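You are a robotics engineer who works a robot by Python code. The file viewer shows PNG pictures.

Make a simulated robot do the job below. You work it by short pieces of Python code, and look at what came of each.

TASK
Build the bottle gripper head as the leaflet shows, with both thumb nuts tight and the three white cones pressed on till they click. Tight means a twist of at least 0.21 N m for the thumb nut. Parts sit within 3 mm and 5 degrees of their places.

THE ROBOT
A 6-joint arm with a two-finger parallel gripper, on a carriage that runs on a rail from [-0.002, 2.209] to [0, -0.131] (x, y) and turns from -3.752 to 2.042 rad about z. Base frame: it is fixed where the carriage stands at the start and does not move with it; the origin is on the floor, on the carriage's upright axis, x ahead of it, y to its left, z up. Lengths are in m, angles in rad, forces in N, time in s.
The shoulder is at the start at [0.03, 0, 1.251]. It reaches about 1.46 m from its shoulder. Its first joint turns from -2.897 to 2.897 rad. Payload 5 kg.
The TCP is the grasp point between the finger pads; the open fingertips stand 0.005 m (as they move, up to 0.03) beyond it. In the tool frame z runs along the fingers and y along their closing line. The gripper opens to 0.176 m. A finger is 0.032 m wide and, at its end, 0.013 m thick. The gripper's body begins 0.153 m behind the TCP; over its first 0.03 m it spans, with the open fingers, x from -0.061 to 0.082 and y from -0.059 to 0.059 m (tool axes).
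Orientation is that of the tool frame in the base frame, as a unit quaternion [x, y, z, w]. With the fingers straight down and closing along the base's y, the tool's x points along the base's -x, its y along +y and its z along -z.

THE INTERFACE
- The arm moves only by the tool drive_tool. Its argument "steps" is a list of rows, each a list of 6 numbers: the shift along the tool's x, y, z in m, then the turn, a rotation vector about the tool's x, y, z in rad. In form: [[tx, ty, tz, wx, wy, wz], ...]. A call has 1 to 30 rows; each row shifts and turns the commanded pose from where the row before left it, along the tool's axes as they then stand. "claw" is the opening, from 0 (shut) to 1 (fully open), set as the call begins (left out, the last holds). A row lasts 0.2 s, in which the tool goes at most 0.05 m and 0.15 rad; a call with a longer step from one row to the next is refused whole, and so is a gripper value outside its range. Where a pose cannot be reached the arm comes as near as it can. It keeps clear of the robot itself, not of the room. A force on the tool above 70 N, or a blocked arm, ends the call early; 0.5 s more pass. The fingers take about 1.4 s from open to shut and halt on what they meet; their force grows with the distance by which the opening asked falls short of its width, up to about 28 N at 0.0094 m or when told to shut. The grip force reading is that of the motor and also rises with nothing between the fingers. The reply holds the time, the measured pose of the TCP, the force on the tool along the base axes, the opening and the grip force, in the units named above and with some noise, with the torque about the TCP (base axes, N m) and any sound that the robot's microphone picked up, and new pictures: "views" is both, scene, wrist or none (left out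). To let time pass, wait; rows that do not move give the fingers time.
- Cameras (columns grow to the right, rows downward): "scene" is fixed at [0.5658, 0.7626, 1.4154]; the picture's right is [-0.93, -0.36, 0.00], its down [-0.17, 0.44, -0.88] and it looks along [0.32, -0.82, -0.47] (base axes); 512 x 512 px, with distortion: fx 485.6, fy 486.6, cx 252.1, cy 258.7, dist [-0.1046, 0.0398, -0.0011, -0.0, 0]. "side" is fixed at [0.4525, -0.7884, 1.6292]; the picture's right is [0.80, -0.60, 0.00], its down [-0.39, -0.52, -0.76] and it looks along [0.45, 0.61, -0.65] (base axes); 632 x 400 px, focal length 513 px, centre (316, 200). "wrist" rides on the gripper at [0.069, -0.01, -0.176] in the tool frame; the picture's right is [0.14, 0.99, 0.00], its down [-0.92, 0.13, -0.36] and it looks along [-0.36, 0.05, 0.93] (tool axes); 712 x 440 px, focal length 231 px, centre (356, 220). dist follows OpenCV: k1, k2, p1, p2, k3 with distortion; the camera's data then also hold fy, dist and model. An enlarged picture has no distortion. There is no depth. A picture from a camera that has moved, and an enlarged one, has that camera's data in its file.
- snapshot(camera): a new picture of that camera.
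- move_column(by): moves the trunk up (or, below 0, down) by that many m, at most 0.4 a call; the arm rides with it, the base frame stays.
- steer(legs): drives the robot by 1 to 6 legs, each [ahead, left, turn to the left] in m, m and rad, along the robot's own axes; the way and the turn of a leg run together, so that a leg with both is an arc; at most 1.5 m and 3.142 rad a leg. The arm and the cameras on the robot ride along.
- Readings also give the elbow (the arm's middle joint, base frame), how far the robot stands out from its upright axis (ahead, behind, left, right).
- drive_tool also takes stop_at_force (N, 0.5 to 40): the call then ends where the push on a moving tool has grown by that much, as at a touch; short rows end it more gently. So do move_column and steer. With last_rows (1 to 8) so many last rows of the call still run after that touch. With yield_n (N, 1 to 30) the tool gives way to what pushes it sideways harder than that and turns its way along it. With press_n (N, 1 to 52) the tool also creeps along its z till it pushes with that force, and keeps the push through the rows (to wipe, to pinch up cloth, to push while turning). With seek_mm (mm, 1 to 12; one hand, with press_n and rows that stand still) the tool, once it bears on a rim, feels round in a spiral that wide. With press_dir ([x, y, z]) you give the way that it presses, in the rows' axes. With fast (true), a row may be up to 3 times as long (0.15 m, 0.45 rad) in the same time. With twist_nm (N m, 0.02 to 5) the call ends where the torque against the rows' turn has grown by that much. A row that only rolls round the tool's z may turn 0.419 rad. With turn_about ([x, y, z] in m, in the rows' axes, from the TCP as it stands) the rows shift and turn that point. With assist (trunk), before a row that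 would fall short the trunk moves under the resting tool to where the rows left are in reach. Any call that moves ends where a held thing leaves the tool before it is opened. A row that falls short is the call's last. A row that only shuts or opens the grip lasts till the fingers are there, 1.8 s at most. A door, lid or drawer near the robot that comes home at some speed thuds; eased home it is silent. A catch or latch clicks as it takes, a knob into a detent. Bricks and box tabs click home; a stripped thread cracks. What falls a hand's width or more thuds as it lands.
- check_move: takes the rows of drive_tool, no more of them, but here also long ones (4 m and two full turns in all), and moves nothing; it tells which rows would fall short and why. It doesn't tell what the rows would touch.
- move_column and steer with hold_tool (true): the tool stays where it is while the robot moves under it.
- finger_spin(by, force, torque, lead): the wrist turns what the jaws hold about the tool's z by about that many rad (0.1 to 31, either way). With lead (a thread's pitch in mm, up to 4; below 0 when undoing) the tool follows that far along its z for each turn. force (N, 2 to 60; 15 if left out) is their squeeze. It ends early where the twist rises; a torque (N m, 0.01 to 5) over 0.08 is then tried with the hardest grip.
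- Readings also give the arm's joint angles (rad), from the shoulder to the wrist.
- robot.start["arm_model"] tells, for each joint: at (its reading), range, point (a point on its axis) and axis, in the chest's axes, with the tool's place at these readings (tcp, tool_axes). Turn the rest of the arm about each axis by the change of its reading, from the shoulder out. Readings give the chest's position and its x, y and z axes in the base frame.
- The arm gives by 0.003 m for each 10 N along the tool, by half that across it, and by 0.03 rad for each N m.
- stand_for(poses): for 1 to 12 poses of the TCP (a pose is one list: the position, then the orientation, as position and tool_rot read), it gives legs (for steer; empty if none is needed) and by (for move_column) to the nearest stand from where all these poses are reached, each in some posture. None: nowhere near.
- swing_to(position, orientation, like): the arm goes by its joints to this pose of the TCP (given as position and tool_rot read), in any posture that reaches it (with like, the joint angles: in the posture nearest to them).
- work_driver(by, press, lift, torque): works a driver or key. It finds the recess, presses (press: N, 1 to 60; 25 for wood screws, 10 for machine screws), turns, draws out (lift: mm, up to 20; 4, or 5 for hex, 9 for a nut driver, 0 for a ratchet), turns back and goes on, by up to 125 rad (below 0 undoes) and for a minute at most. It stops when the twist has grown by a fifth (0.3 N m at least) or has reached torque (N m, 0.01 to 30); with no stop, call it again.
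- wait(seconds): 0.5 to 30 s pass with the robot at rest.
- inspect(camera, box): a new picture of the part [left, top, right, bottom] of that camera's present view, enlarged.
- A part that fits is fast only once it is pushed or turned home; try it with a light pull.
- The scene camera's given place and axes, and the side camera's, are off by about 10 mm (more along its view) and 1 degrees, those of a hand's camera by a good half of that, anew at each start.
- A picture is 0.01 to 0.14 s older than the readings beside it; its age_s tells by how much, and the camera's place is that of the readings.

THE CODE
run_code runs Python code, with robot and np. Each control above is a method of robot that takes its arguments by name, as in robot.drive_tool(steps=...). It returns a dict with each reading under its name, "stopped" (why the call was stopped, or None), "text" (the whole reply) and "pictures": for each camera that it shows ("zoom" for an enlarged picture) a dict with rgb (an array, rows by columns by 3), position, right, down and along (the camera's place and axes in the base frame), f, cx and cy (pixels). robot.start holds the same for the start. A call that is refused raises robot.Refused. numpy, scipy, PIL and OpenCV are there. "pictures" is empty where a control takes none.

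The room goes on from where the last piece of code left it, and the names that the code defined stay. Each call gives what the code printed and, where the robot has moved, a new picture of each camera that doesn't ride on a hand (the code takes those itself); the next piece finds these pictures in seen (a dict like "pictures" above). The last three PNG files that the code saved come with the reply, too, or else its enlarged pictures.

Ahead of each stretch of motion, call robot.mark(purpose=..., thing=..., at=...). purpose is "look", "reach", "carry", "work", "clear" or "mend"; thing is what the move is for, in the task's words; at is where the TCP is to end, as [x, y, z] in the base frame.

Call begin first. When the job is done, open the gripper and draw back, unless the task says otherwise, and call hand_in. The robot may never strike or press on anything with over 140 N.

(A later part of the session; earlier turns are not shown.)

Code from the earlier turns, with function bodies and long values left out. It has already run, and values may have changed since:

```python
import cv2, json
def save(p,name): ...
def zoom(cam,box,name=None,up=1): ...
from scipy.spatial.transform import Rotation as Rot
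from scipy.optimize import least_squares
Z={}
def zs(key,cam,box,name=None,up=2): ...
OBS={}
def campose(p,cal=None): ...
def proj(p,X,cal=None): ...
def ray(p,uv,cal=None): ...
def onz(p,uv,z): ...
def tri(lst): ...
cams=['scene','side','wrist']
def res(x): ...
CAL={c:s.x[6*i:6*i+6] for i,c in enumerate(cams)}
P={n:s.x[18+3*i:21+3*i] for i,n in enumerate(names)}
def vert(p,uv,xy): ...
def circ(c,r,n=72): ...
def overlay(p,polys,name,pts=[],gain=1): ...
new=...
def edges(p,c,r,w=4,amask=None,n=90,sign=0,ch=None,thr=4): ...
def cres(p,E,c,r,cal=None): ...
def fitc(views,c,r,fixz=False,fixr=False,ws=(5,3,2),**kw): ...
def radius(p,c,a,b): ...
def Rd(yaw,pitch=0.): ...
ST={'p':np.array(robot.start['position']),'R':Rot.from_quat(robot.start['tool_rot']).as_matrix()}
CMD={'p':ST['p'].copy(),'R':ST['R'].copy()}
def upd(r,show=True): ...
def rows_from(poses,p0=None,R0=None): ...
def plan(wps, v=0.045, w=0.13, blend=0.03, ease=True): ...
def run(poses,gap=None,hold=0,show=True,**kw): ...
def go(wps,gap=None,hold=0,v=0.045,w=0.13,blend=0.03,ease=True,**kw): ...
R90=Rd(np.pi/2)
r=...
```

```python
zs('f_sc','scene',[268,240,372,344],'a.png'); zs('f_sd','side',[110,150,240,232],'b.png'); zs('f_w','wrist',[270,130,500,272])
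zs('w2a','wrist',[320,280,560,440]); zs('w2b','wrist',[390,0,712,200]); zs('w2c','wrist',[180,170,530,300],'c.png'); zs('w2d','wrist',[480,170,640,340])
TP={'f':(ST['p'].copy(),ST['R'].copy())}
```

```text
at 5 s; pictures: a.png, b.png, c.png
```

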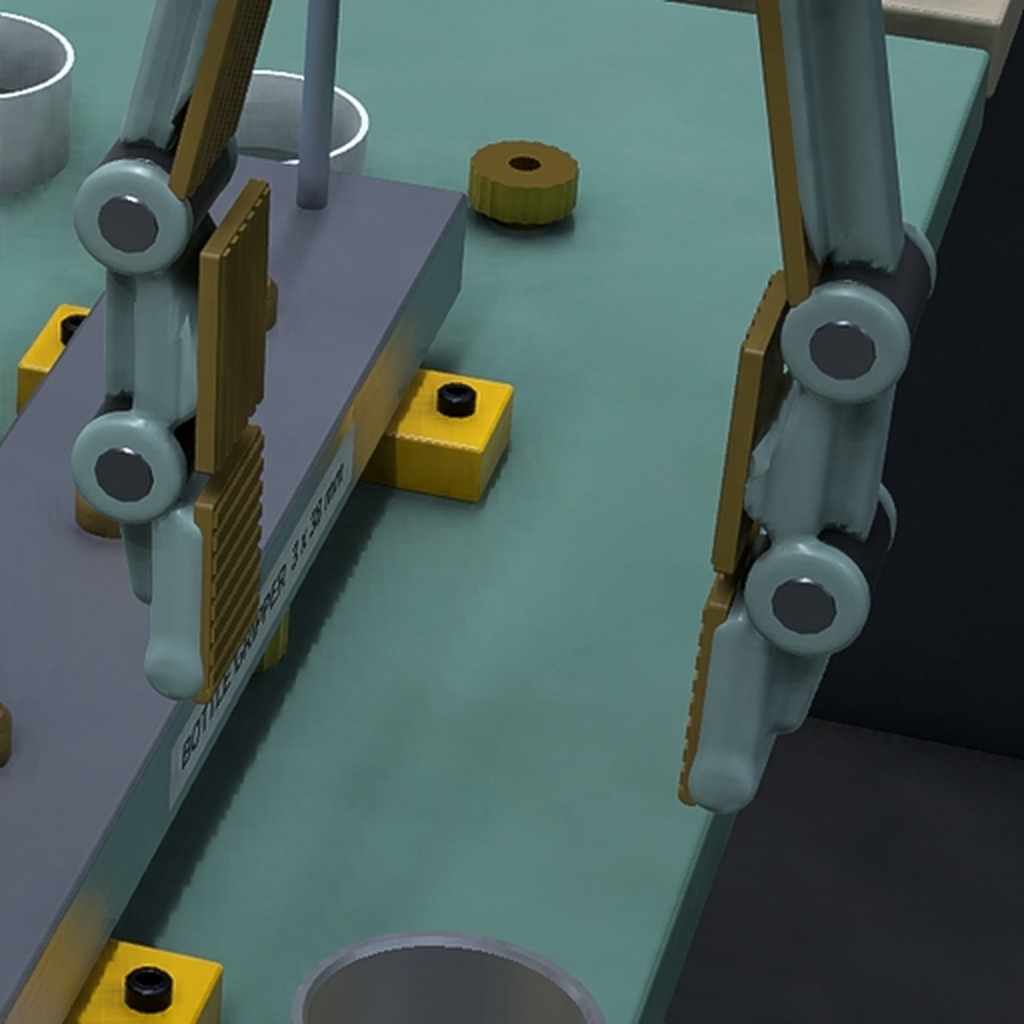

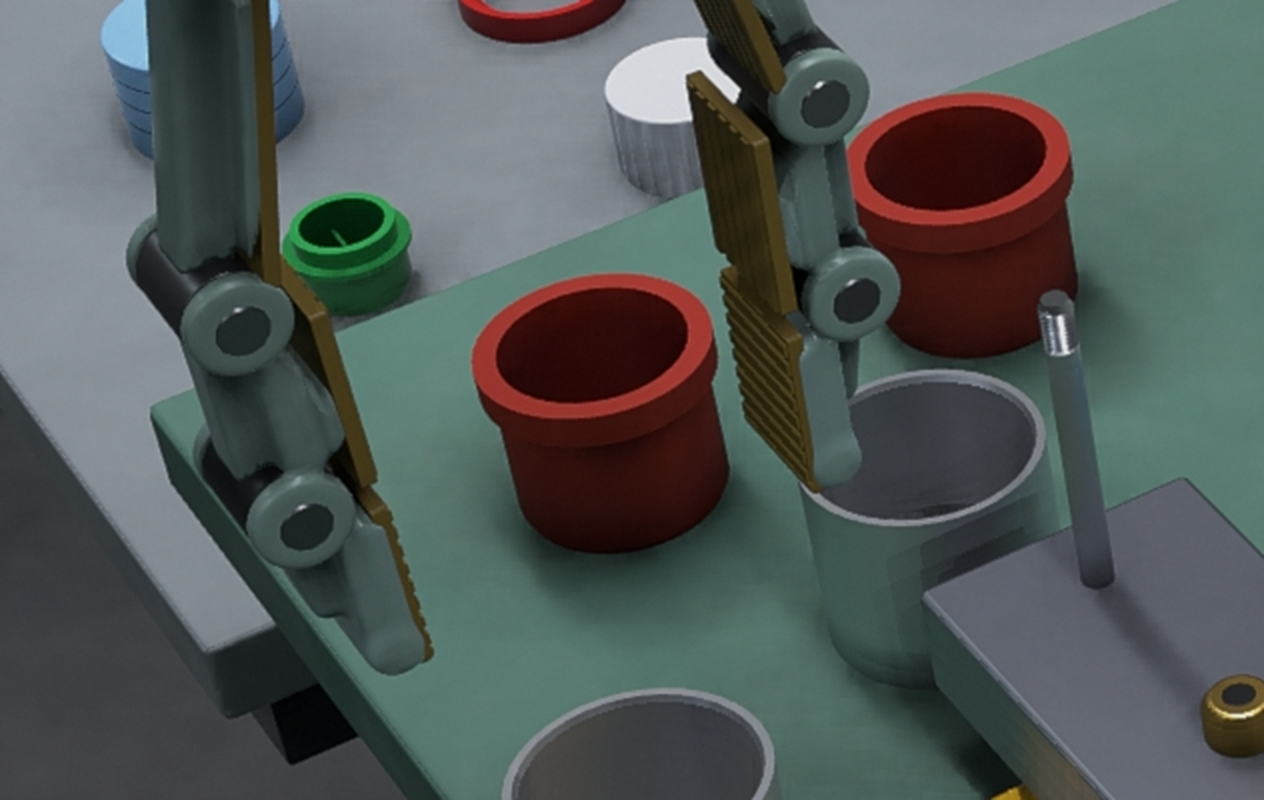

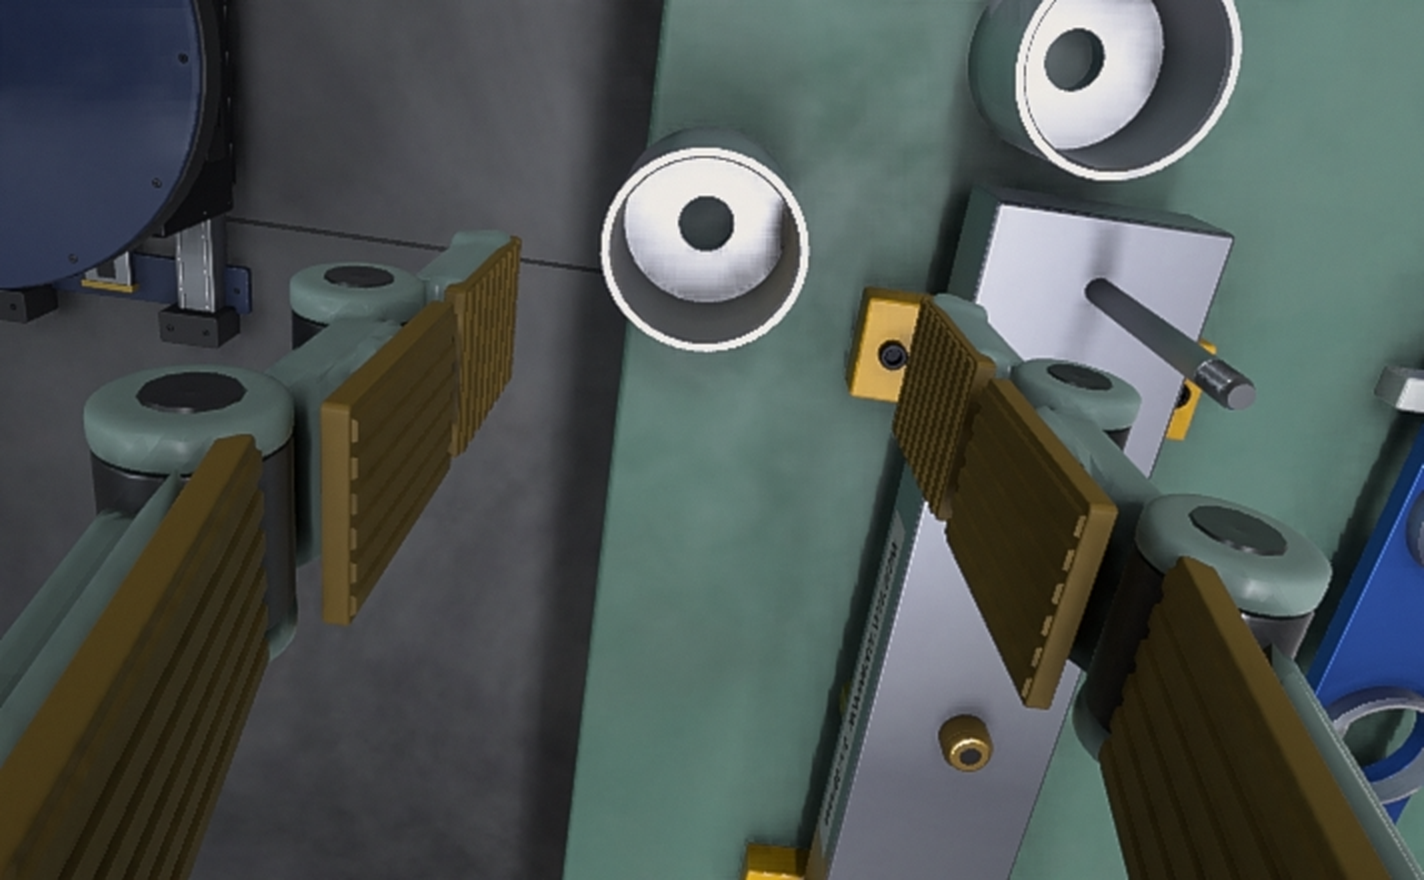

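```python
OBS['w2c']=dict(SB=(1238,397),N2=(970,756),sB=(893,356),bBn=(998,206),bBf=(1232,236))
FING={'f_sc':[((1,1,0),(128,223)),((1,1,1),(124,474)),((1,-1,0),(842,350)),((1,-1,1),(804,605))],
      'f_sd':[((-1,-1,0),(243,331)),((-1,-1,1),(306,527)),((-1,1,0),(825,104)),((-1,1,1),(857,301))],
      'w2c':[((1,-1,0),(191,390)),((1,-1,1),(359,275)),((1,1,0),(1237,529)),((1,1,1),(1080,375))]}
# refine dark discs (nipples) by edges
CIR=[]  # (view, pointname, radiusname, E)
def build():
    CIR.clear()
    for n in ['N1','N2','N3']:
        for k in ['sd1','sc1','w1','wn','sdn','scn','w2a','scc','sdc']:
            p=Z[k]; uv=proj(p,P[n])[0]/p['up']; h,w=p['rgb'].shape[:2]
            if not(10<uv[0]<w-10 and 10<uv[1]<h-10): continue
            if k=='w2a' and n=='N3': continue
            # centre on the dark disc first
            img=p['rgb'].astype(float); rr=np.ptp(proj(p,circ(P[n],.004))[:,0])/2/p['up']; R_=int(rr*2+4)
            x0,y0=int(uv[0]),int(uv[1]); sub=img[max(y0-R_,0):y0+R_,max(x0-R_,0):x0+R_]; m=((sub[...,0]-sub[...,2])<12).astype(np.uint8)
            nl,lab,st,ce=cv2.connectedComponentsWithStats(m,connectivity=4); best=None
            for i in range(1,nl):
                if st[i,0]>0 and st[i,1]>0 and st[i,0]+st[i,2]<sub.shape[1] and st[i,1]+st[i,3]<sub.shape[0] and (best is None or st[i,4]>st[best,4]): best=i
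            if best is None: continue
            c=(ce[best]+[max(x0-R_,0),max(y0-R_,0)]+.5)*p['up']; OBS.setdefault(k,{}); 
            OBS[k][n]=tuple(c)
    for n,ks,rn,kw in [('G1',['f_w','w2c','scc','sdc'],'rG',dict(sign=-1)),('G2',['w2b','f_w','scc','sdc'],'rG',dict(sign=-1)),('G3',['w2b','scd','sdc'],'rG',dict(sign=-1)),
                    ('R1',['w2b','scc','sdc','f_sd'],'rR',dict(ch=(1,0,0),sign=1)),('R2',['w2b','scd','sdc'],'rR',dict(ch=(1,0,0),sign=1)),('R3',['scd','sdc'],'rR',dict(ch=(1,0,0),sign=1)),
                    ('K1',['w1','w2a','sc1','sdk'],'rK',dict(sign=-1)),('K2',['w1','w2a','sc1','sdk'],'rK',dict(sign=-1)),('K3',['w1','sc1','sdk'],'rK',dict(sign=-1))]:
        for k in ks:
            c=P[n].copy(); r=RAD[rn]
            try:
                c,_,m,ne=fitc([Z[k]],c,r,fixz=True,fixr=True,ws=(WS,3),**kw)
            except Exception as e: print(n,k,e); continue
            E=edges(Z[k],c,r,2,**kw)
            if len(E)>20: CIR.append((k,n,rn,E))
RAD=dict(rG=.0297,rR=.0233,rK=.0303); WS=7
zs('sdk','side',[290,255,480,380])
def ba(verbose=True):
    global CAL,P,FP
    names=sorted({n for k in OBS for n in OBS[k]}|{c[1] for c in CIR}); rn=list(RAD)
    def unpack(x):
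        cal={c:x[6*i:6*i+6] for i,c in enumerate(cams)}; Q={n:x[18+3*i:21+3*i] for i,n in enumerate(names)}; o=18+3*len(names)
        return cal,Q,dict(zip(rn,x[o:o+3])),x[o+3:]
    def res(x):
        cal,Q,rad,fp=unpack(x); r=[]
        for k in OBS:
            ns=list(OBS[k]); sg=np.array([[.5 if n[0]=='N' else 1.5] for n in ns]); r.append(((proj(Z[k],np.array([Q[n] for n in ns]),cal)-np.array([OBS[k][n] for n in ns]))/sg).ravel())
        for k,n,q,E in CIR: r.append(cres(Z[k],E,Q[n],rad[q],cal)/.0005)
        tp,tR=TP['f']; tR=R90
        for k in FING:
            for (sx,sy,j),uv in FING[k]:
                X=tp+tR@np.array([sx*fp[3*j],sy*fp[3*j+1],fp[3*j+2]]); r.append((proj(Z[k],X,cal)[0]-uv)/1.0)
        for c,s in zip(cams,(1,1,.55)): r.append(cal[c]/(s*np.array([.006,.006,.012,.01,.01,.01])))
        for g in (['N1','N2','N3'],['SA','SB'],['HA','HB','pAn','pAf','pBn','pBf'],['bAn','bAf','bBn','bBf'],['K1','K2','K3'],['C1','C2','C3'],['G1','G2','G3'],['R1','R2','R3']):
            z=np.array([Q[n][2] for n in g]); r.append((z-z.mean())/.0001)
        return np.concatenate(r)
    x0=np.concatenate([CAL[c] for c in cams]+[P[n] for n in names]+[list(RAD.values()),FP])
    s=least_squares(res,x0,x_scale=.001,loss='soft_l1',max_nfev=40)
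    CAL,Q,rad,FP=unpack(s.x); P.update(Q); RAD.update(rad)
    print(CAL,'\n',RAD,FP,'rms',np.sqrt(np.mean(s.fun**2)),np.median(abs(s.fun)))
FP=np.array([.018,.057,-.055,.018,.057,-.01])
ba(); build(); ba(); WS=3; build(); ba()
for n in sorted(P): print(n,P[n])
for k,n,q,E in CIR: print(k,n,len(E),np.round(np.median(abs(cres(Z[k],E,P[n],RAD[q])))*1e3,2),end=' | ')
for k in OBS: print(k,{n:np.round(proj(Z[k],P[n])[0]-OBS[k][n],1).tolist() for n in OBS[k] if n[0] in 'NS'})
for k in FING: print(k,[np.round(proj(Z[k],TP['f'][0]+R90@np.array([sx*FP[3*j],sy*FP[3*j+1],FP[3*j+2]]))[0]-uv,1) for (sx,sy,j),uv in FING[k]])
```

```text
Traceback (most recent call last):
  File "code20", line 59, in <module>
    ba(); build(); ba(); WS=3; build(); ba()
    ~~^^
  File "code20", line 55, in ba
    s=least_squares(res,x0,x_scale=.001,loss='soft_l1',max_nfev=40)
  File "code20", line 52, in res
    z=np.array([Q[n][2] for n in g]); r.append((z-z.mean())/.0001)
                ~^^^
KeyError: 'G1'
at 5 s; pictures: 067_zoom.png
```

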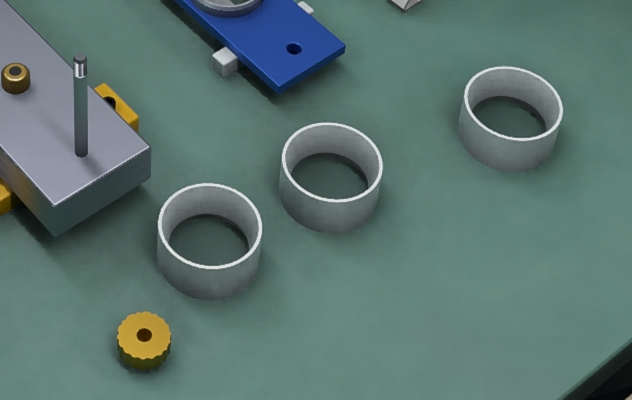

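```python
for k in new: OBS.setdefault(k,{}).update(new[k])
OBS['w2c']['G1']=(705,249)
ba(); build()
for k in list(OBS):
    for n in list(OBS[k]):
        if n[0] in 'GRK': del OBS[k][n]
    if not OBS[k]: del OBS[k]
ba(); WS=3; build(); ba()
for n in sorted(P): print(n,P[n])
for k,n,q,E in CIR: print(k,n,len(E),np.round(np.median(abs(cres(Z[k],E,P[n],RAD[q])))*1e3,2),end=' | ')
for k in OBS: print(k,{n:np.round(proj(Z[k],P[n])[0]-OBS[k][n],1).tolist() for n in OBS[k] if n[0] in 'NS'})
for k in FING: print(k,[np.round(proj(Z[k],TP['f'][0]+R90@np.array([sx*FP[3*j],sy*FP[3*j+1],FP[3*j+2]]))[0]-uv,1) for (sx,sy,j),uv in FING[k]])
```

```text
{'scene': array([ 0.006 ,  0.001 , -0.0022,  0.0216,  0.0172, -0.0043]), 'side': array([ 0.0003, -0.0041,  0.0028,  0.009 ,  0.0018,  0.0103]), 'wrist': array([ 0.0018,  0.0021,  0.007 , -0.0029, -0.0015, -0.0072])} 
 {'rG': np.float64(0.005156459222665909), 'rR': np.float64(-0.20467542087928214), 'rK': np.float64(0.05650077397490867)} [ 0.0166  0.0618 -0.0735  0.0168  0.0606 -0.0237] rms 0.49219523089050177 0.2546546752737413
Traceback (most recent call last):
  File "code21", line 8, in <module>
    ba(); WS=3; build(); ba()
    ~~^^
  File "code20", line 55, in ba
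    s=least_squares(res,x0,x_scale=.001,loss='soft_l1',max_nfev=40)
  File "code20", line 52, in res
    z=np.array([Q[n][2] for n in g]); r.append((z-z.mean())/.0001)
                ~^^^
KeyError: 'K1'
at 5 s; pictures: none, as the robot has not moved
```

```python
RAD.update(rG=.0297,rR=.0233,rK=.0303); WS=7; build()
ba(); WS=3; build(); ba()
for n in sorted(P): print(n,P[n])
for k,n,q,E in CIR: print(k,n,len(E),np.round(np.median(abs(cres(Z[k],E,P[n],RAD[q])))*1e3,2),end=' | ')
for k in OBS: print(k,{n:np.round(proj(Z[k],P[n])[0]-OBS[k][n],1).tolist() for n in OBS[k] if n[0] in 'NS'})
for k in FING: print(k,[np.round(proj(Z[k],TP['f'][0]+R90@np.array([sx*FP[3*j],sy*FP[3*j+1],FP[3*j+2]]))[0]-uv,1) for (sx,sy,j),uv in FING[k]])
```

```text
{'scene': array([ 0.0072, -0.0018, -0.0018,  0.0184,  0.0157, -0.0015]), 'side': array([-0.0032, -0.0007,  0.0027,  0.012 ,  0.0052,  0.0113]), 'wrist': array([ 0.0018,  0.0017,  0.007 , -0.0015, -0.0003, -0.0054])} 
 {'rG': np.float64(0.029676743116618408), 'rR': np.float64(0.023107608399193805), 'rK': np.float64(0.029978880553239936)} [ 0.0171  0.0617 -0.0736  0.0176  0.0605 -0.024 ] rms 0.5879234262474663 0.2649190092920806
{'scene': array([ 0.0069, -0.0023, -0.0019,  0.0177,  0.0161, -0.001 ]), 'side': array([-0.0041, -0.0001,  0.0022,  0.0122,  0.006 ,  0.012 ]), 'wrist': array([ 0.0017,  0.0017,  0.0072, -0.0009, -0.0002, -0.0049])} 
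 {'rG': np.float64(0.029682040214475413), 'rR': np.float64(0.02311315892565761), 'rK': np.float64(0.029913556270748858)} [ 0.017   0.0617 -0.0734  0.0175  0.0605 -0.0238] rms 0.5918396428456859 0.2671552165024599
C1 [ 0.9848 -0.22    0.8533]
C2 [ 0.9848 -0.119   0.8533]
C3 [ 0.9848 -0.0177  0.8533]
G1 [0.698  0.0448 0.8767]
G2 [0.8022 0.1107 0.8768]
G3 [1.0003 0.1415 0.8767]
HA [ 0.9845 -0.2869  0.8453]
HB [0.9848 0.0493 0.8454]
K1 [ 0.8492 -0.3627  0.8528]
K2 [ 0.9361 -0.3719  0.8527]
K3 [ 1.0556 -0.4065  0.8525]
N1 [ 0.8145 -0.2201  0.8806]
N2 [ 0.8147 -0.1187  0.881 ]
N3 [ 0.8148 -0.0173  0.8814]
R1 [0.759  0.2016 0.8721]
R2 [0.8678 0.2171 0.8721]
R3 [1.0541 0.2489 0.8721]
SA [ 0.8145 -0.2869  0.9513]
SB [0.815  0.0481 0.9513]
T1 [ 0.7807 -0.3891  0.8386]
bAf [ 0.8491 -0.3073  0.8689]
bAn [ 0.7798 -0.3071  0.8689]
bBf [0.8495 0.0699 0.8689]
bBn [0.78   0.0689 0.8689]
pAf [ 1.012  -0.305   0.8453]
pAn [ 0.9549 -0.3047  0.8453]
pBf [1.0134 0.0664 0.8454]
pBn [0.9558 0.0664 0.8454]
sA [ 0.7656 -0.2483  0.8436]
sB [0.7658 0.0114 0.8447]
f_w G1 90 0.08 | w2c G1 90 0.06 | scc G1 41 0.04 | sdc G1 90 0.21 | w2b G2 90 0.07 | f_w G2 58 0.05 | scc G2 90 0.19 | sdc G2 90 0.25 | w2b G3 83 0.1 | scd G3 76 0.13 | sdc G3 82 0.43 | w2b R1 90 0.12 | scc R1 90 0.07 | sdc R1 90 0.14 | f_sd R1 90 0.05 | w2b R2 90 0.12 | scd R2 90 0.06 | sdc R2 90 0.17 | scd R3 90 0.07 | sdc R3 90 0.23 | w1 K1 90 0.11 | w2a K1 82 0.25 | sc1 K1 72 0.24 | sdk K1 90 0.16 | w1 K2 90 0.14 | w2a K2 90 0.17 | sc1 K2 90 0.32 | sdk K2 90 0.17 | w1 K3 90 0.18 | sc1 K3 90 0.44 | sdk K3 90 0.16 | sd1 {'N1': [0.0, -0.3], 'N2': [-0.3, -0.2], 'N3': [0.1, -0.3], 'SA': [-0.1, -0.6], 'SB': [0.9, 2.5]}
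sc1 {'N1': [-0.1, -0.5], 'N2': [0.2, -0.3], 'N3': [0.2, 0.3], 'SA': [1.0, -1.9], 'SB': [0.5, 2.0]}
w1 {'N1': [-0.8, 0.2], 'N2': [-0.4, 0.9], 'N3': [-1.1, 1.0], 'SA': [0.1, 0.7]}
w2c {'SB': [0.4, -0.1], 'N2': [0.3, 0.3]}
sdc {'N2': [-0.3, -0.3], 'N3': [-0.5, -0.2]}
scc {'N3': [0.2, 0.3]}
wn {'N1': [-0.6, 0.1], 'N2': [-0.8, 0.7], 'N3': [-1.0, 1.7]}
sdn {'N1': [-0.7, -0.4]}
w2a {'N1': [-0.3, 0.0], 'N2': [-0.1, -0.7]}
scn {'N2': [0.4, 0.6], 'N3': [0.2, 0.9]}
f_sc [array([0.1, 2.2]), array([0.1, 0.6]), array([-0.2, -0.3]), array([-0.4, -0.3])]
f_sd [array([1.5, 0.3]), array([2.9, 0.3]), array([0.2, 0.2]), array([ 0.7, -0.2])]
w2c [array([-0.5,  2.7]), array([-1.6,  0.8]), array([ 0.5, -0.2]), array([-0. ,  0.1])]
at 5 s; pictures: none, as the robot has not moved
```

```python
tp=TP['f'][0]
for a,b in (((203,702),(926,294)),((685,804),(520,238))):
    X=tri([(Z['f_sc'],a),(Z['w2c'],b)]); print('pad tip',R90.T@(X-tp))
X=tri([(Z['f_sc'],(205,503)),(Z['w2c'],(983,361))]); print('pad top',R90.T@(X-tp))
def onplane(p,uv,n,X0):
    o,d=ray(p,uv); n=np.array(n,float); return o+d*((X0-o)@n)/(d@n)
print('tip by plane',R90.T@(onplane(Z['f_sc'],(176,699),[0,1,0],tp+[0,.012,0])-tp),R90.T@(onplane(Z['f_sd'],(397,673),[0,1,0],tp+[0,-.012,0])-tp))
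zt=P['G1'][2]-.052
for k in ('f_w',):
    print('hole',fitc([Z[k]],P['G1']-[0,0,.044],.0095,fixz=True,ws=(8,4,2),sign=1))
print('hole z',fitc([Z['f_w']],P['G2']-[0,0,.044],.0095,fixz=True,ws=(8,4,2),sign=1))
print('nipple dia',2*radius(Z['sdn'],P['N1']-[0,0,.006],(561,355),(671,353)),'stud',2*radius(Z['sdn'],P['SA']-[0,0,.02],(832,370),(884,369)))
```

```text
pad tip [0.0163 0.044  0.0213]
pad tip [ 0.0156 -0.0435  0.0225]
pad top [ 0.0166  0.0452 -0.0205]
tip by plane [0.012  0.0505 0.0247] [-0.012  -0.0503  0.0245]
hole (array([0.6981, 0.0441, 0.8327]), np.float64(0.009191032678011307), np.float64(0.03124092415226088), [90])
hole z (array([0.8037, 0.1109, 0.8328]), np.float64(0.009231716839173688), np.float64(0.034617222061857425), [90])
nipple dia 0.01786159983403454 stud 0.00779013414166984
at 5 s; pictures: none, as the robot has not moved
```

```python
def sync():
    CMD['p']=ST['p'].copy()
def grip(gap,n=1,**kw):
    return run([],gap=gap,hold=n,**kw)
sync()
go([np.r_[P['G1'][:2],0.8735]],v=0.035)
r=grip(0.048)
zs('g1w','wrist',[270,130,500,272],'a.png'); zs('g1sc','scene',[268,300,372,404],'b.png'); zs('g1sd','side',[120,190,250,272],'c.png')
```

```text
t 6.2 p [0.6967 0.0444 0.8762] cmd-p mm [ 1.3  0.4 -2.7] rot err [ 0.  0. -0.] F [0.4, -0.5, -0.1] T [0.02, -0.01, 0.0] gap 0.0853 gf 0.1 stop None ["joints allow a turn about the tool's z of: [1.396, -4.538]"]
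t 6.9 p [0.6969 0.0459 0.8768] cmd-p mm [ 1.1 -1.1 -3.3] rot err [ 0.  0. -0.] F [0.0, 0.2, -0.3] T [0.01, 0.03, 0.0] gap 0.0591 gf 28.0 stop None ['mean force: [0.25, 0.08, 0.27]', "joints allow a turn about the tool's z of: [1.396, -4.538]"]
at 7 s; pictures: scene, side, a.png, b.png, c.png
```

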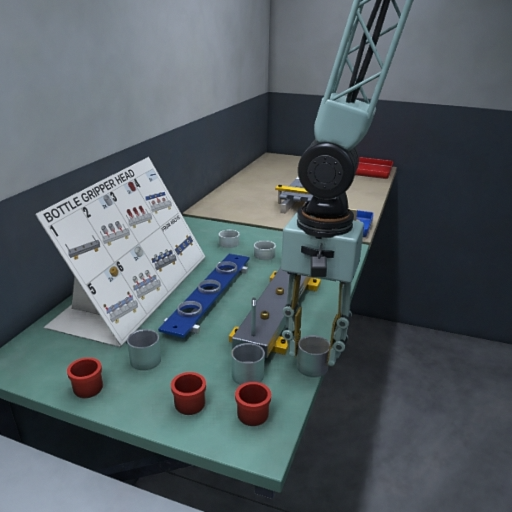

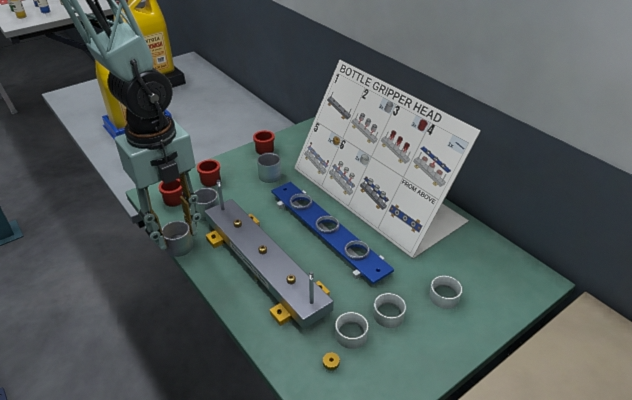

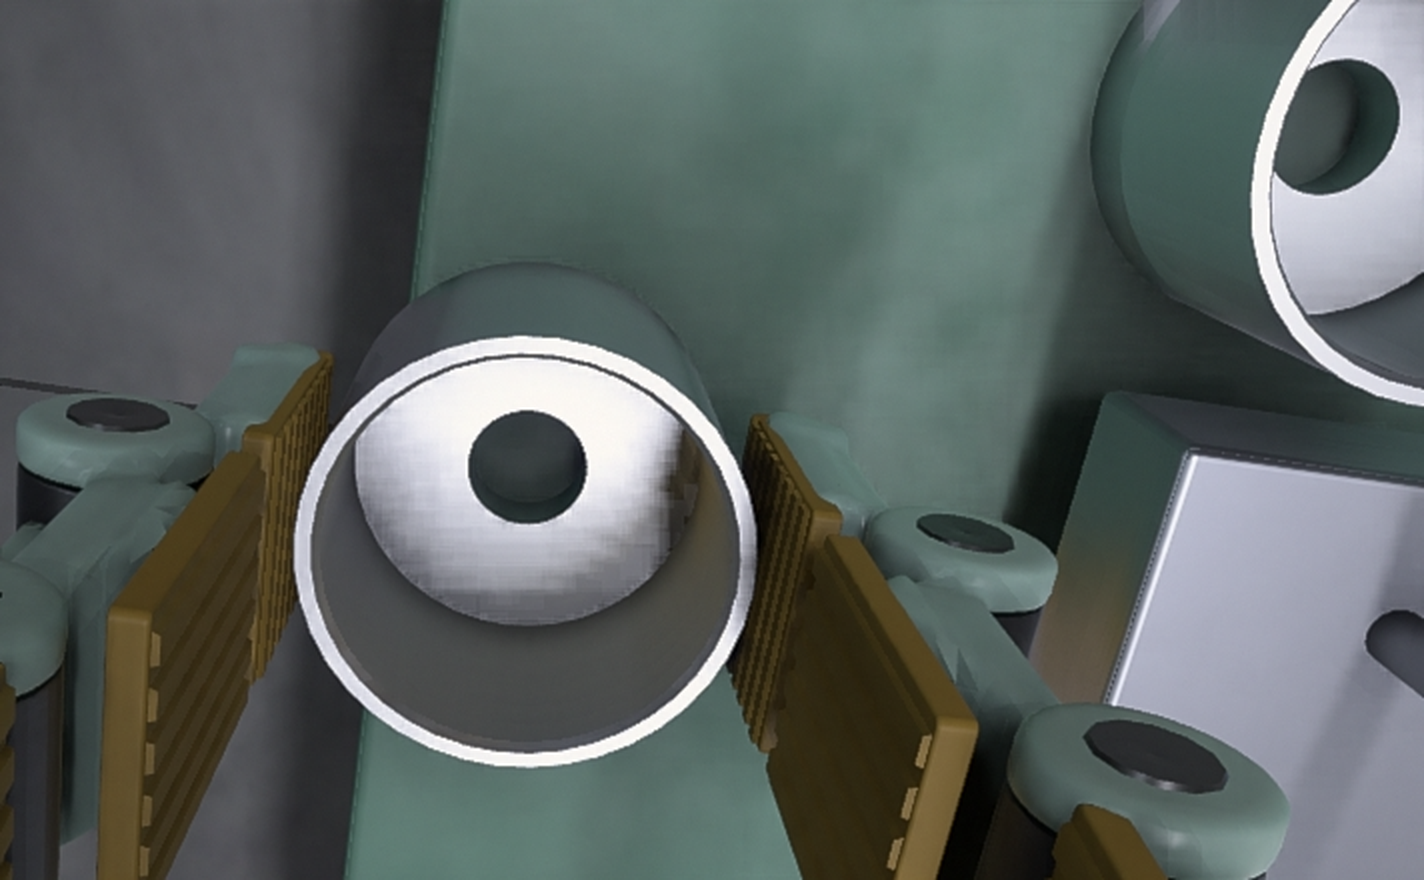

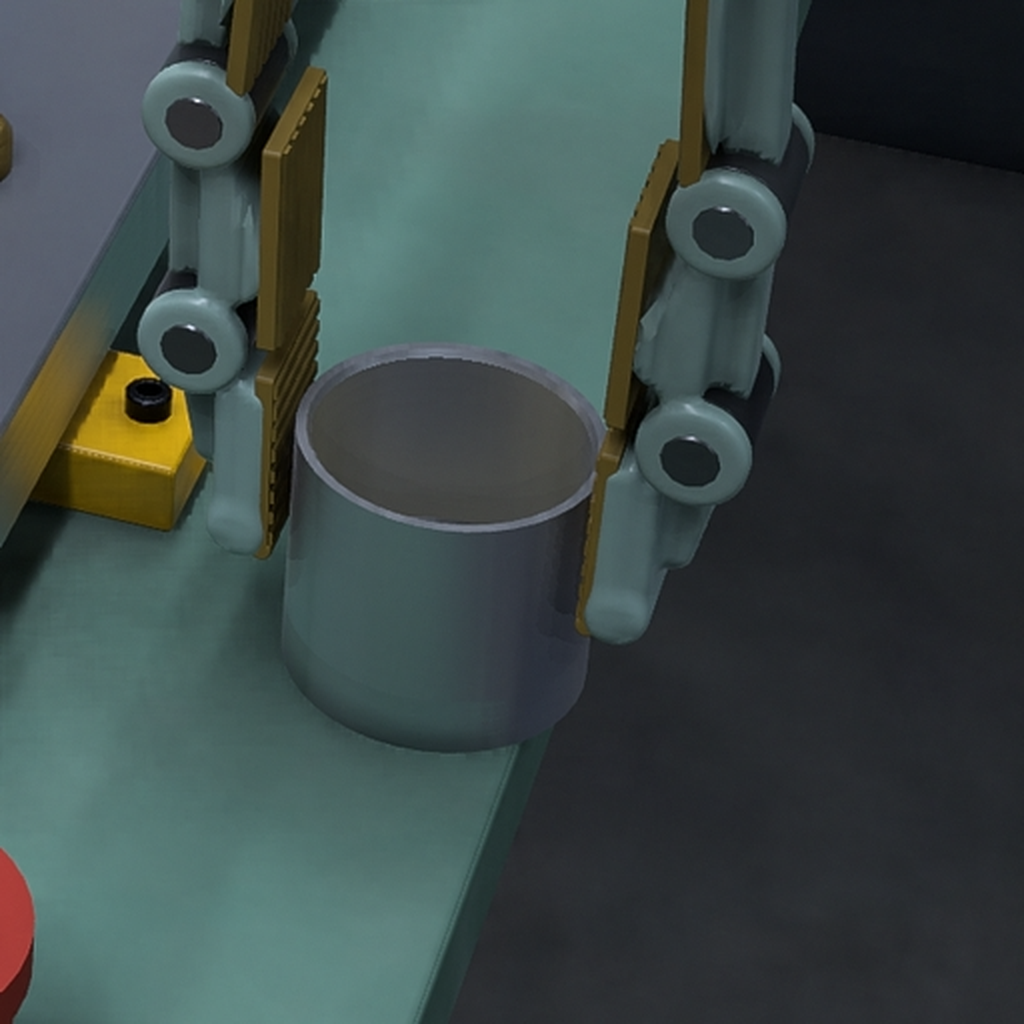

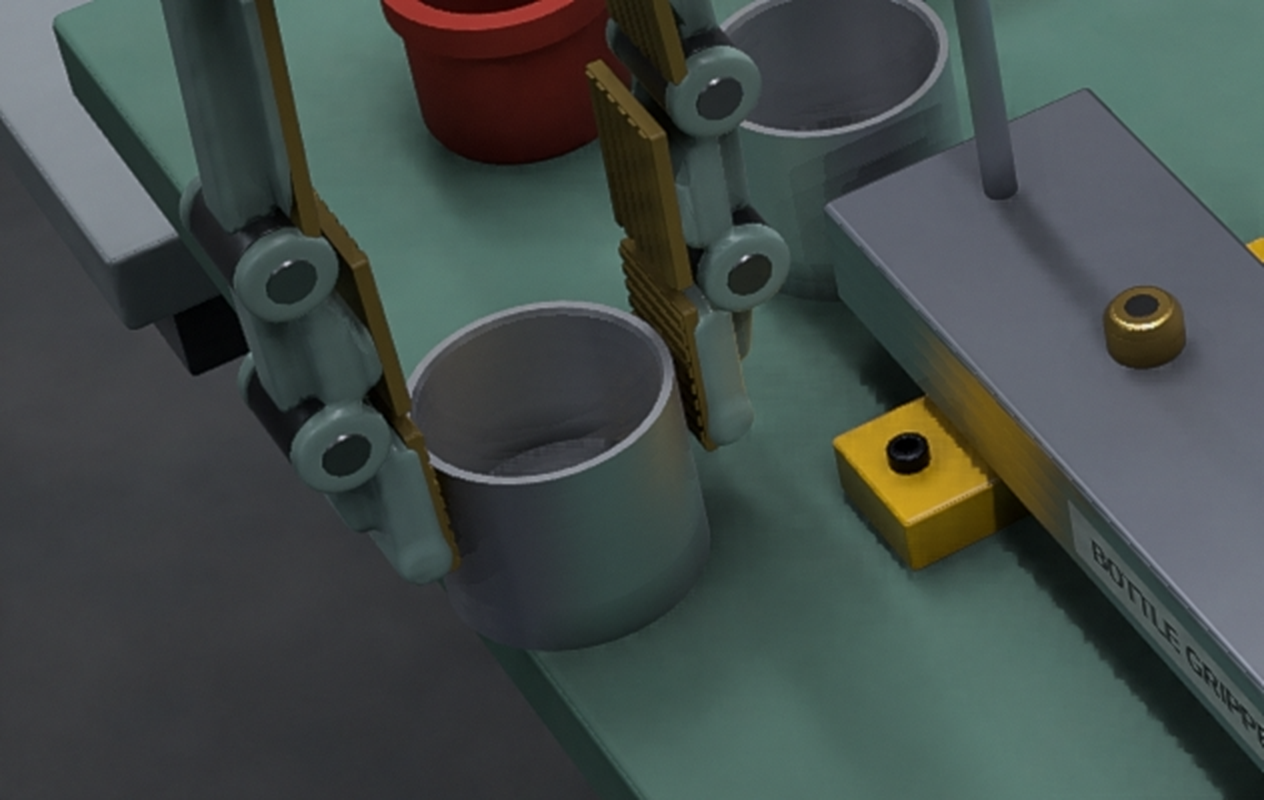

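```python
RCT=np.array([[0.1381,0.9904,-0.0009],[-0.9231,0.1283,-0.3626],[-0.359,0.0509,0.9319]]).T
U,_,Vt=np.linalg.svd(RCT); RCT=U@Vt
OCT=np.array([0.0692,-0.0102,-0.1781])
def toolpose(p):
    R=np.array([p['right'],p['down'],p['along']]).T; U,_,Vt=np.linalg.svd(R); R=U@Vt@RCT.T
    return np.array(p['position'])-R@OCT,R
for k in ('w1','f_w','g1w'):
    a,b=toolpose(Z[k]); print(k,Z[k]['position'],a,Rot.from_matrix(b@R90.T).as_rotvec())
print(ST['r']['text'])
print(fitc([Z['g1w']],P['G1'],RAD['rG'],fixr=True,ws=(10,4,2),sign=-1))
print(fitc([Z['g1w']],P['G1'],RAD['rG'],fixz=True,ws=(10,4,2),sign=-1))
print(fitc([Z['g1sc'],Z['g1sd']],P['G1'],RAD['rG'],fixr=True,ws=(6,4,2),sign=-1))
print('hole',fitc([Z['g1w']],P['G1']-[0,0,.042],.0093,fixz=True,ws=(10,4,2),sign=1))
for a,b,c in (((188,349),(749,274),1),((690,461),(346,455),-1)):
    A=onplane(Z['g1sc'],a,[0,1,0],ST['p']+[0,FP[3],0]); print(A)
def caps(psc,psd,sc,sd):
    def f(x):
        r=[]
        for p,sx,obs in ((psc,1,sc),(psd,-1,sd)):
            for sy,uv in zip((1,-1),obs): r.append(proj(p,x[:3]+R90@np.array([sx*FP[3],sy*x[3],0]))[0]-uv)
        return np.concatenate(r)
    s=least_squares(f,np.r_[ST['p'],.05],x_scale=.001); return s.x,s.fun
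print(caps(Z['f_sc'],Z['f_sd'],((124,474),(804,605)),((857,301),(306,527))))
print(caps(Z['g1sc'],Z['g1sd'],((188,349),(690,461)),((749,274),(346,455))))
```

```text
w1 [ 0.3946 -0.4995  1.3917] [ 0.4638 -0.4893  1.2136] [-0.      0.      1.5708]
f_w [0.6899 0.1126 1.1456] [0.7001 0.0435 0.9675] [ 0.0003 -0.0001  0.0001]
g1w [0.6865 0.115  1.0536] [0.6966 0.0456 0.8756] [-0.0009  0.0005 -0.0003]
time_s: 6.9
position: [0.6969, 0.0459, 0.8768]
tool_rot: [0.707, 0.707, 0.0, 0.0]
ft_force: [0.0, 0.2, -0.3]
mean force: [0.25, 0.08, 0.27]
ft_torque: [0.01, 0.03, 0.0]
finger_gap: 0.0591
finger_force: 28.0
joint angles: [-0.068, 0.834, 0.0, 2.065, 0.0, 0.243, 1.637]
elbow: [0.5396, 0.0348, 1.6575]
joints allow a turn about the tool's z of: [1.396, -4.538]
trunk travel left (down, up): [-0.218, 0.132]
robot x, y, heading: [-0.0004, -0.0018, 0.001]
stands out: [0.756, 0.247, 2.439, 0.361]
chest position: [-0.0004, -0.0005, 1.2509]
chest axes: [[1.0, 0.0, -0.0001], [0.0, 1.0, 0.0], [0.0001, 0.0, 1.0]]
(array([0.6973, 0.0439, 0.8768]), np.float64(0.029682040199558828), np.float64(0.03092306536370097), [90])
(array([0.6973, 0.0438, 0.8767]), np.float64(0.029699933169126214), np.float64(0.030892746933689624), [90])
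(array([0.6968, 0.0447, 0.8767]), np.float64(0.029682038497976845), np.float64(0.04751937813999088), [53, 78])
hole (array([0.6974, 0.0433, 0.8347]), np.float64(0.009264614405531224), np.float64(0.014961067758423839), [90])
[0.7444 0.0634 0.8966]
[0.6497 0.0634 0.8965]
(array([0.7004, 0.0436, 0.9914, 0.0606]), array([ 0.1574,  0.6337,  0.9817, -0.0633, -0.0086, -0.8658,  1.1701, -0.0444]))
(array([0.6968, 0.0464, 0.8969, 0.0473]), array([ 0.5769,  0.6357,  0.7833,  0.0272,  0.6486, -0.5622,  0.7584, -0.486 ]))
at 7 s; pictures: none, as the robot has not moved
```

```python
CMD['p']=np.array([0.6972,0.0444,0.876])
tgt=np.r_[P['N1'][:2]+[0,.0012],0.939]
robot.mark(purpose='carry',thing='first grey cup',at=[tgt[0],tgt[1],0.92])
go([CMD['p']+[0,0,.085],tgt+[0,0,.022],tgt],hold=2)
def box(cam,X,half):
    p=dict(Z['sdf'] if cam=='side' else Z['scf']) if cam!='wrist' else dict(robot.snapshot(camera='wrist')['pictures']['wrist'],cam='wrist')
    p['up']=1
    if cam=='scene':
        o,R=campose(p); q=(np.array(X)-o)@R; x,y=q[:2]/q[2]; r2=x*x+y*y; k=1-.1046*r2+.0398*r2*r2; uv=np.array([485.6*x*k+252.1,486.6*y*k+258.7]); asp=1;W,H=512,512
    elif cam=='side': p.update(f=513,cx=316,cy=200); uv=proj(p,X)[0]; asp=400/632;W,H=632,400
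    else: uv=proj(p,X)[0]; asp=440/712;W,H=712,440
    b=[uv[0]-half,uv[1]-half*asp,uv[0]+half,uv[1]+half*asp]
    return [int(max(0,b[0])),int(max(0,b[1])),int(min(W,b[2])),int(min(H,b[3]))]
def look(X,key='L',hs=(43,53,120),names=('a.png','b.png','c.png')):
    for cam,h,n in zip(('scene','side','wrist'),hs,names):
        if h: zs(key+cam,cam,box(cam,X,h),n)
look(tgt-[0,0,.035])
print(toolpose(Z['Lwrist']))
```

```text
t 9.6 p [ 0.8155 -0.2184  0.9396] cmd-p mm [-1.  -0.5 -0.6] rot err [ 0.      0.0028 -0.    ] F [-0.1, 0.7, -0.6] T [-0.03, -0.04, 0.0] gap 0.0591 gf 27.3 stop None ['mean force: [0.06, -0.17, -1.54]', "joints allow a turn about the tool's z of: [1.571, -4.189]"]
(array([ 0.8134, -0.2175,  0.9372]), array([[-0.0009,  1.    ,  0.0002],
       [ 1.    ,  0.0009,  0.0001],
       [ 0.0001,  0.0002, -1.    ]]))
at 10 s; pictures: scene, side, a.png, b.png, c.png
```

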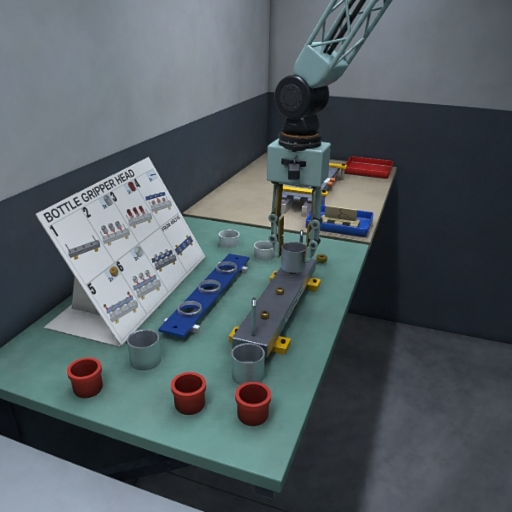

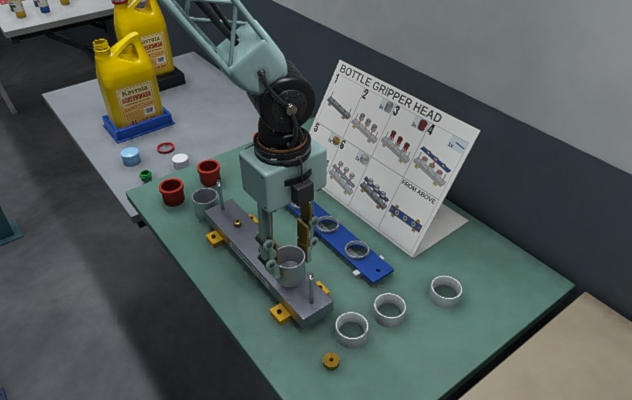

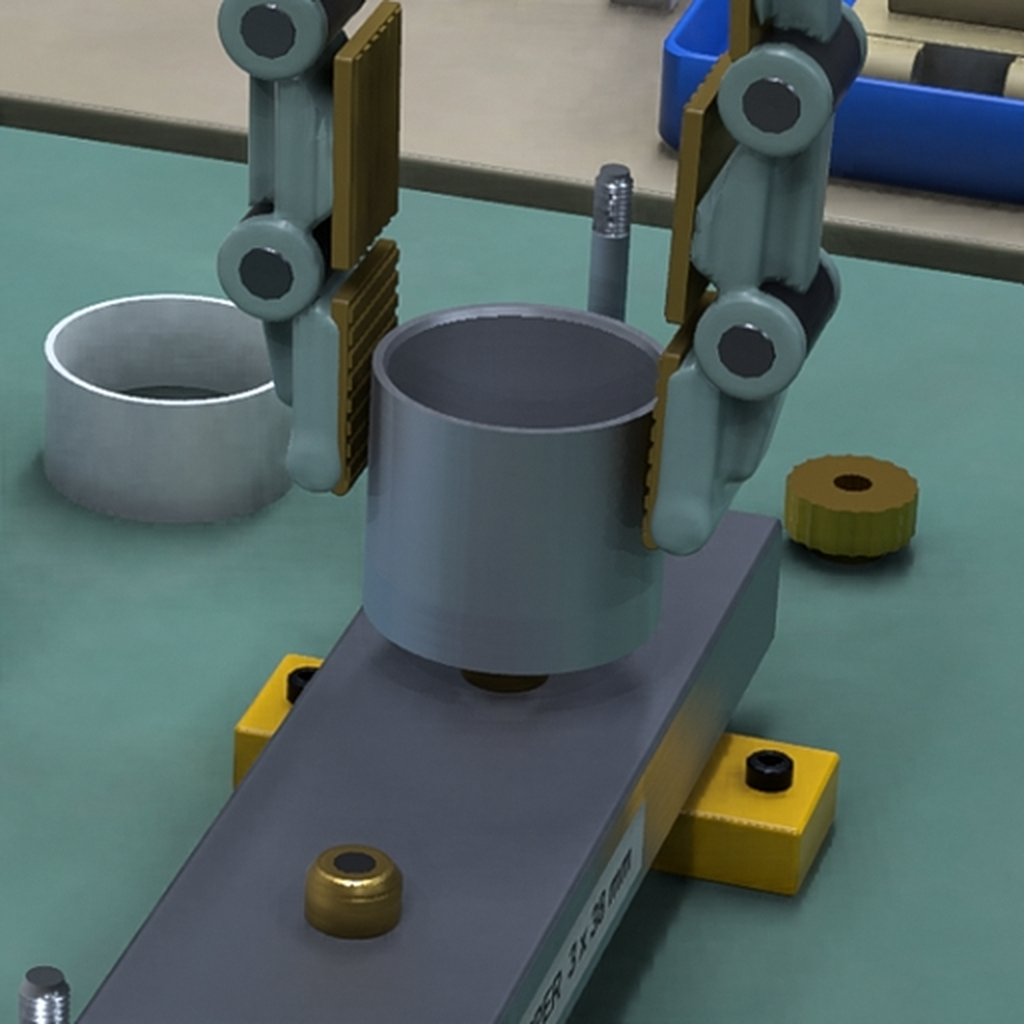

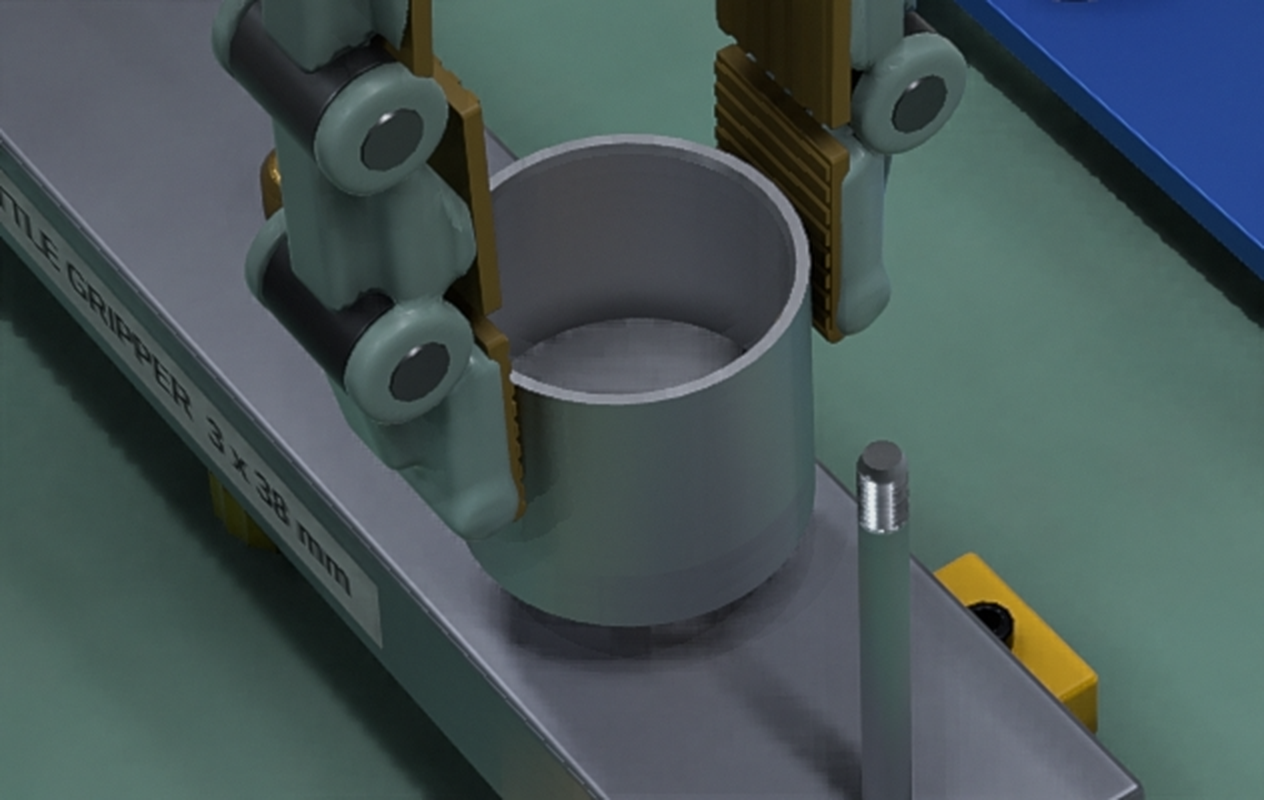

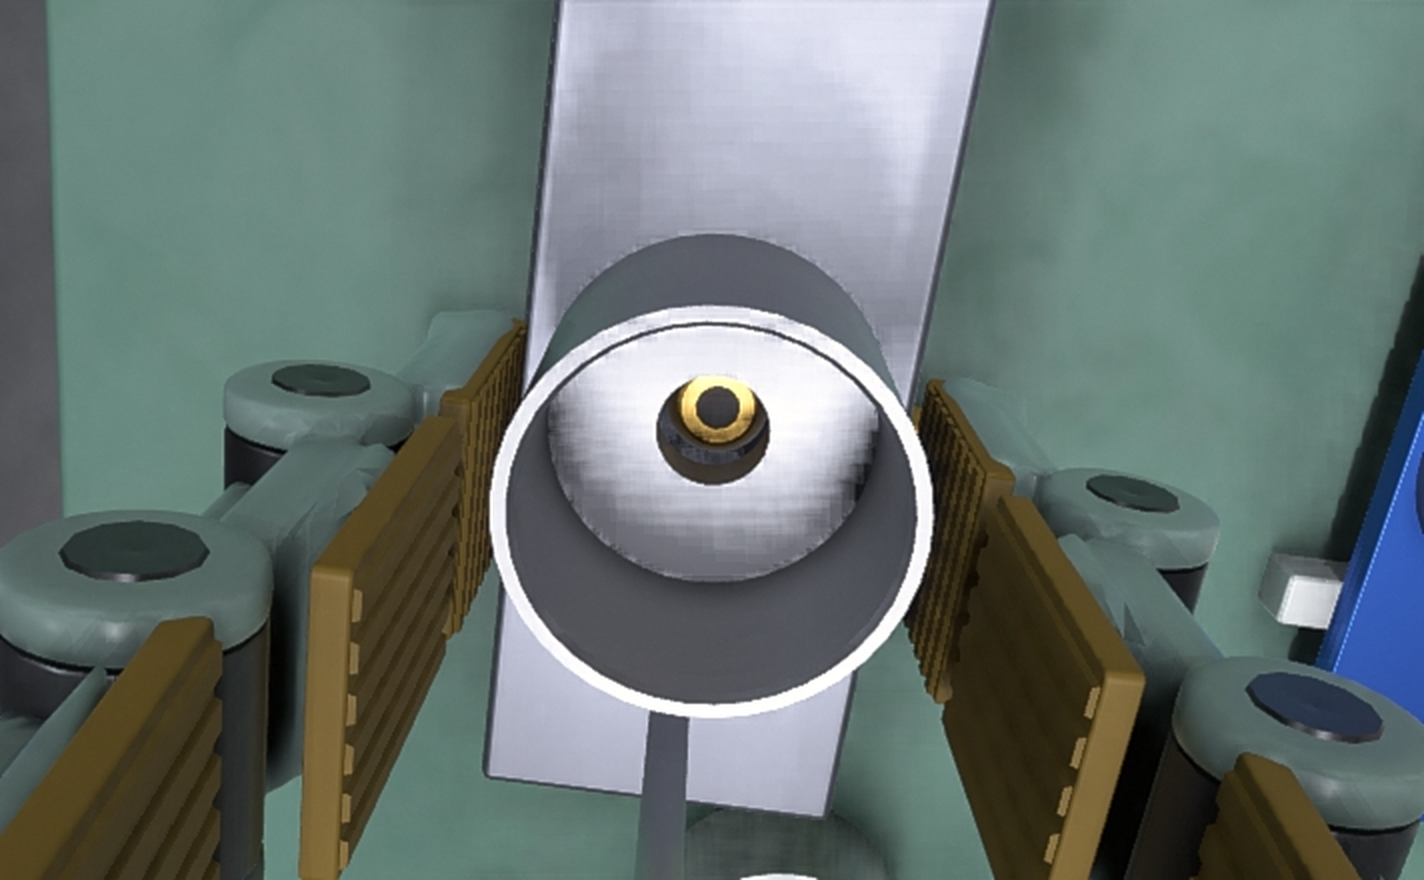

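```python
c0=np.array([0.8145,-0.22,0.94])
print('fixed',fitc([Z['Lscene'],Z['Lside']],c0,RAD['rG'],fixr=True,ws=(10,6,3,2),sign=-1))
cw=fitc([Z['Lwrist']],c0,RAD['rG'],fixr=True,ws=(10,4,2),sign=-1); print('wrist',cw)
h=fitc([Z['Lwrist']],cw[0]-[0,0,.042],.0093,fixz=True,ws=(10,4,2),sign=1); print(h)
print('nip',onz(Z['Lwrist'],(717,407),P['N1'][2]),P['N1'])
print(caps(Z['Lscene'],Z['Lside'],((265,271),(746,350)),((919,104),(419,371))))
overlay(Z['Lscene'],[circ(np.r_[P['N1'][:2],.939],RAD['rG']),circ(np.r_[P['N1'][:2],.887],RAD['rG'])],'a.png'); overlay(Z['Lside'],[circ(np.r_[P['N1'][:2],.939],RAD['rG']),circ(np.r_[P['N1'][:2],.887],RAD['rG'])],'b.png')
```

```text
fixed (array([ 0.8136, -0.2194,  0.9375]), np.float64(0.02968203266430014), np.float64(0.04646105040879804), [46, 66])
wrist (array([ 0.8141, -0.2193,  0.9383]), np.float64(0.029682040167605665), np.float64(0.04052259377967243), [90])
(array([ 0.8142, -0.2197,  0.8963]), np.float64(0.009281418272603805), np.float64(0.02626618837905416), [79])
nip [ 0.8149 -0.2202  0.8806] [ 0.8145 -0.2201  0.8806]
(array([ 0.8134, -0.2177,  0.9577,  0.0473]), array([ 1.0929,  1.9639,  1.3668, -0.226 ,  0.5359, -1.5772,  1.1492, -0.1995]))
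at 10 s; pictures: a.png, b.png
```

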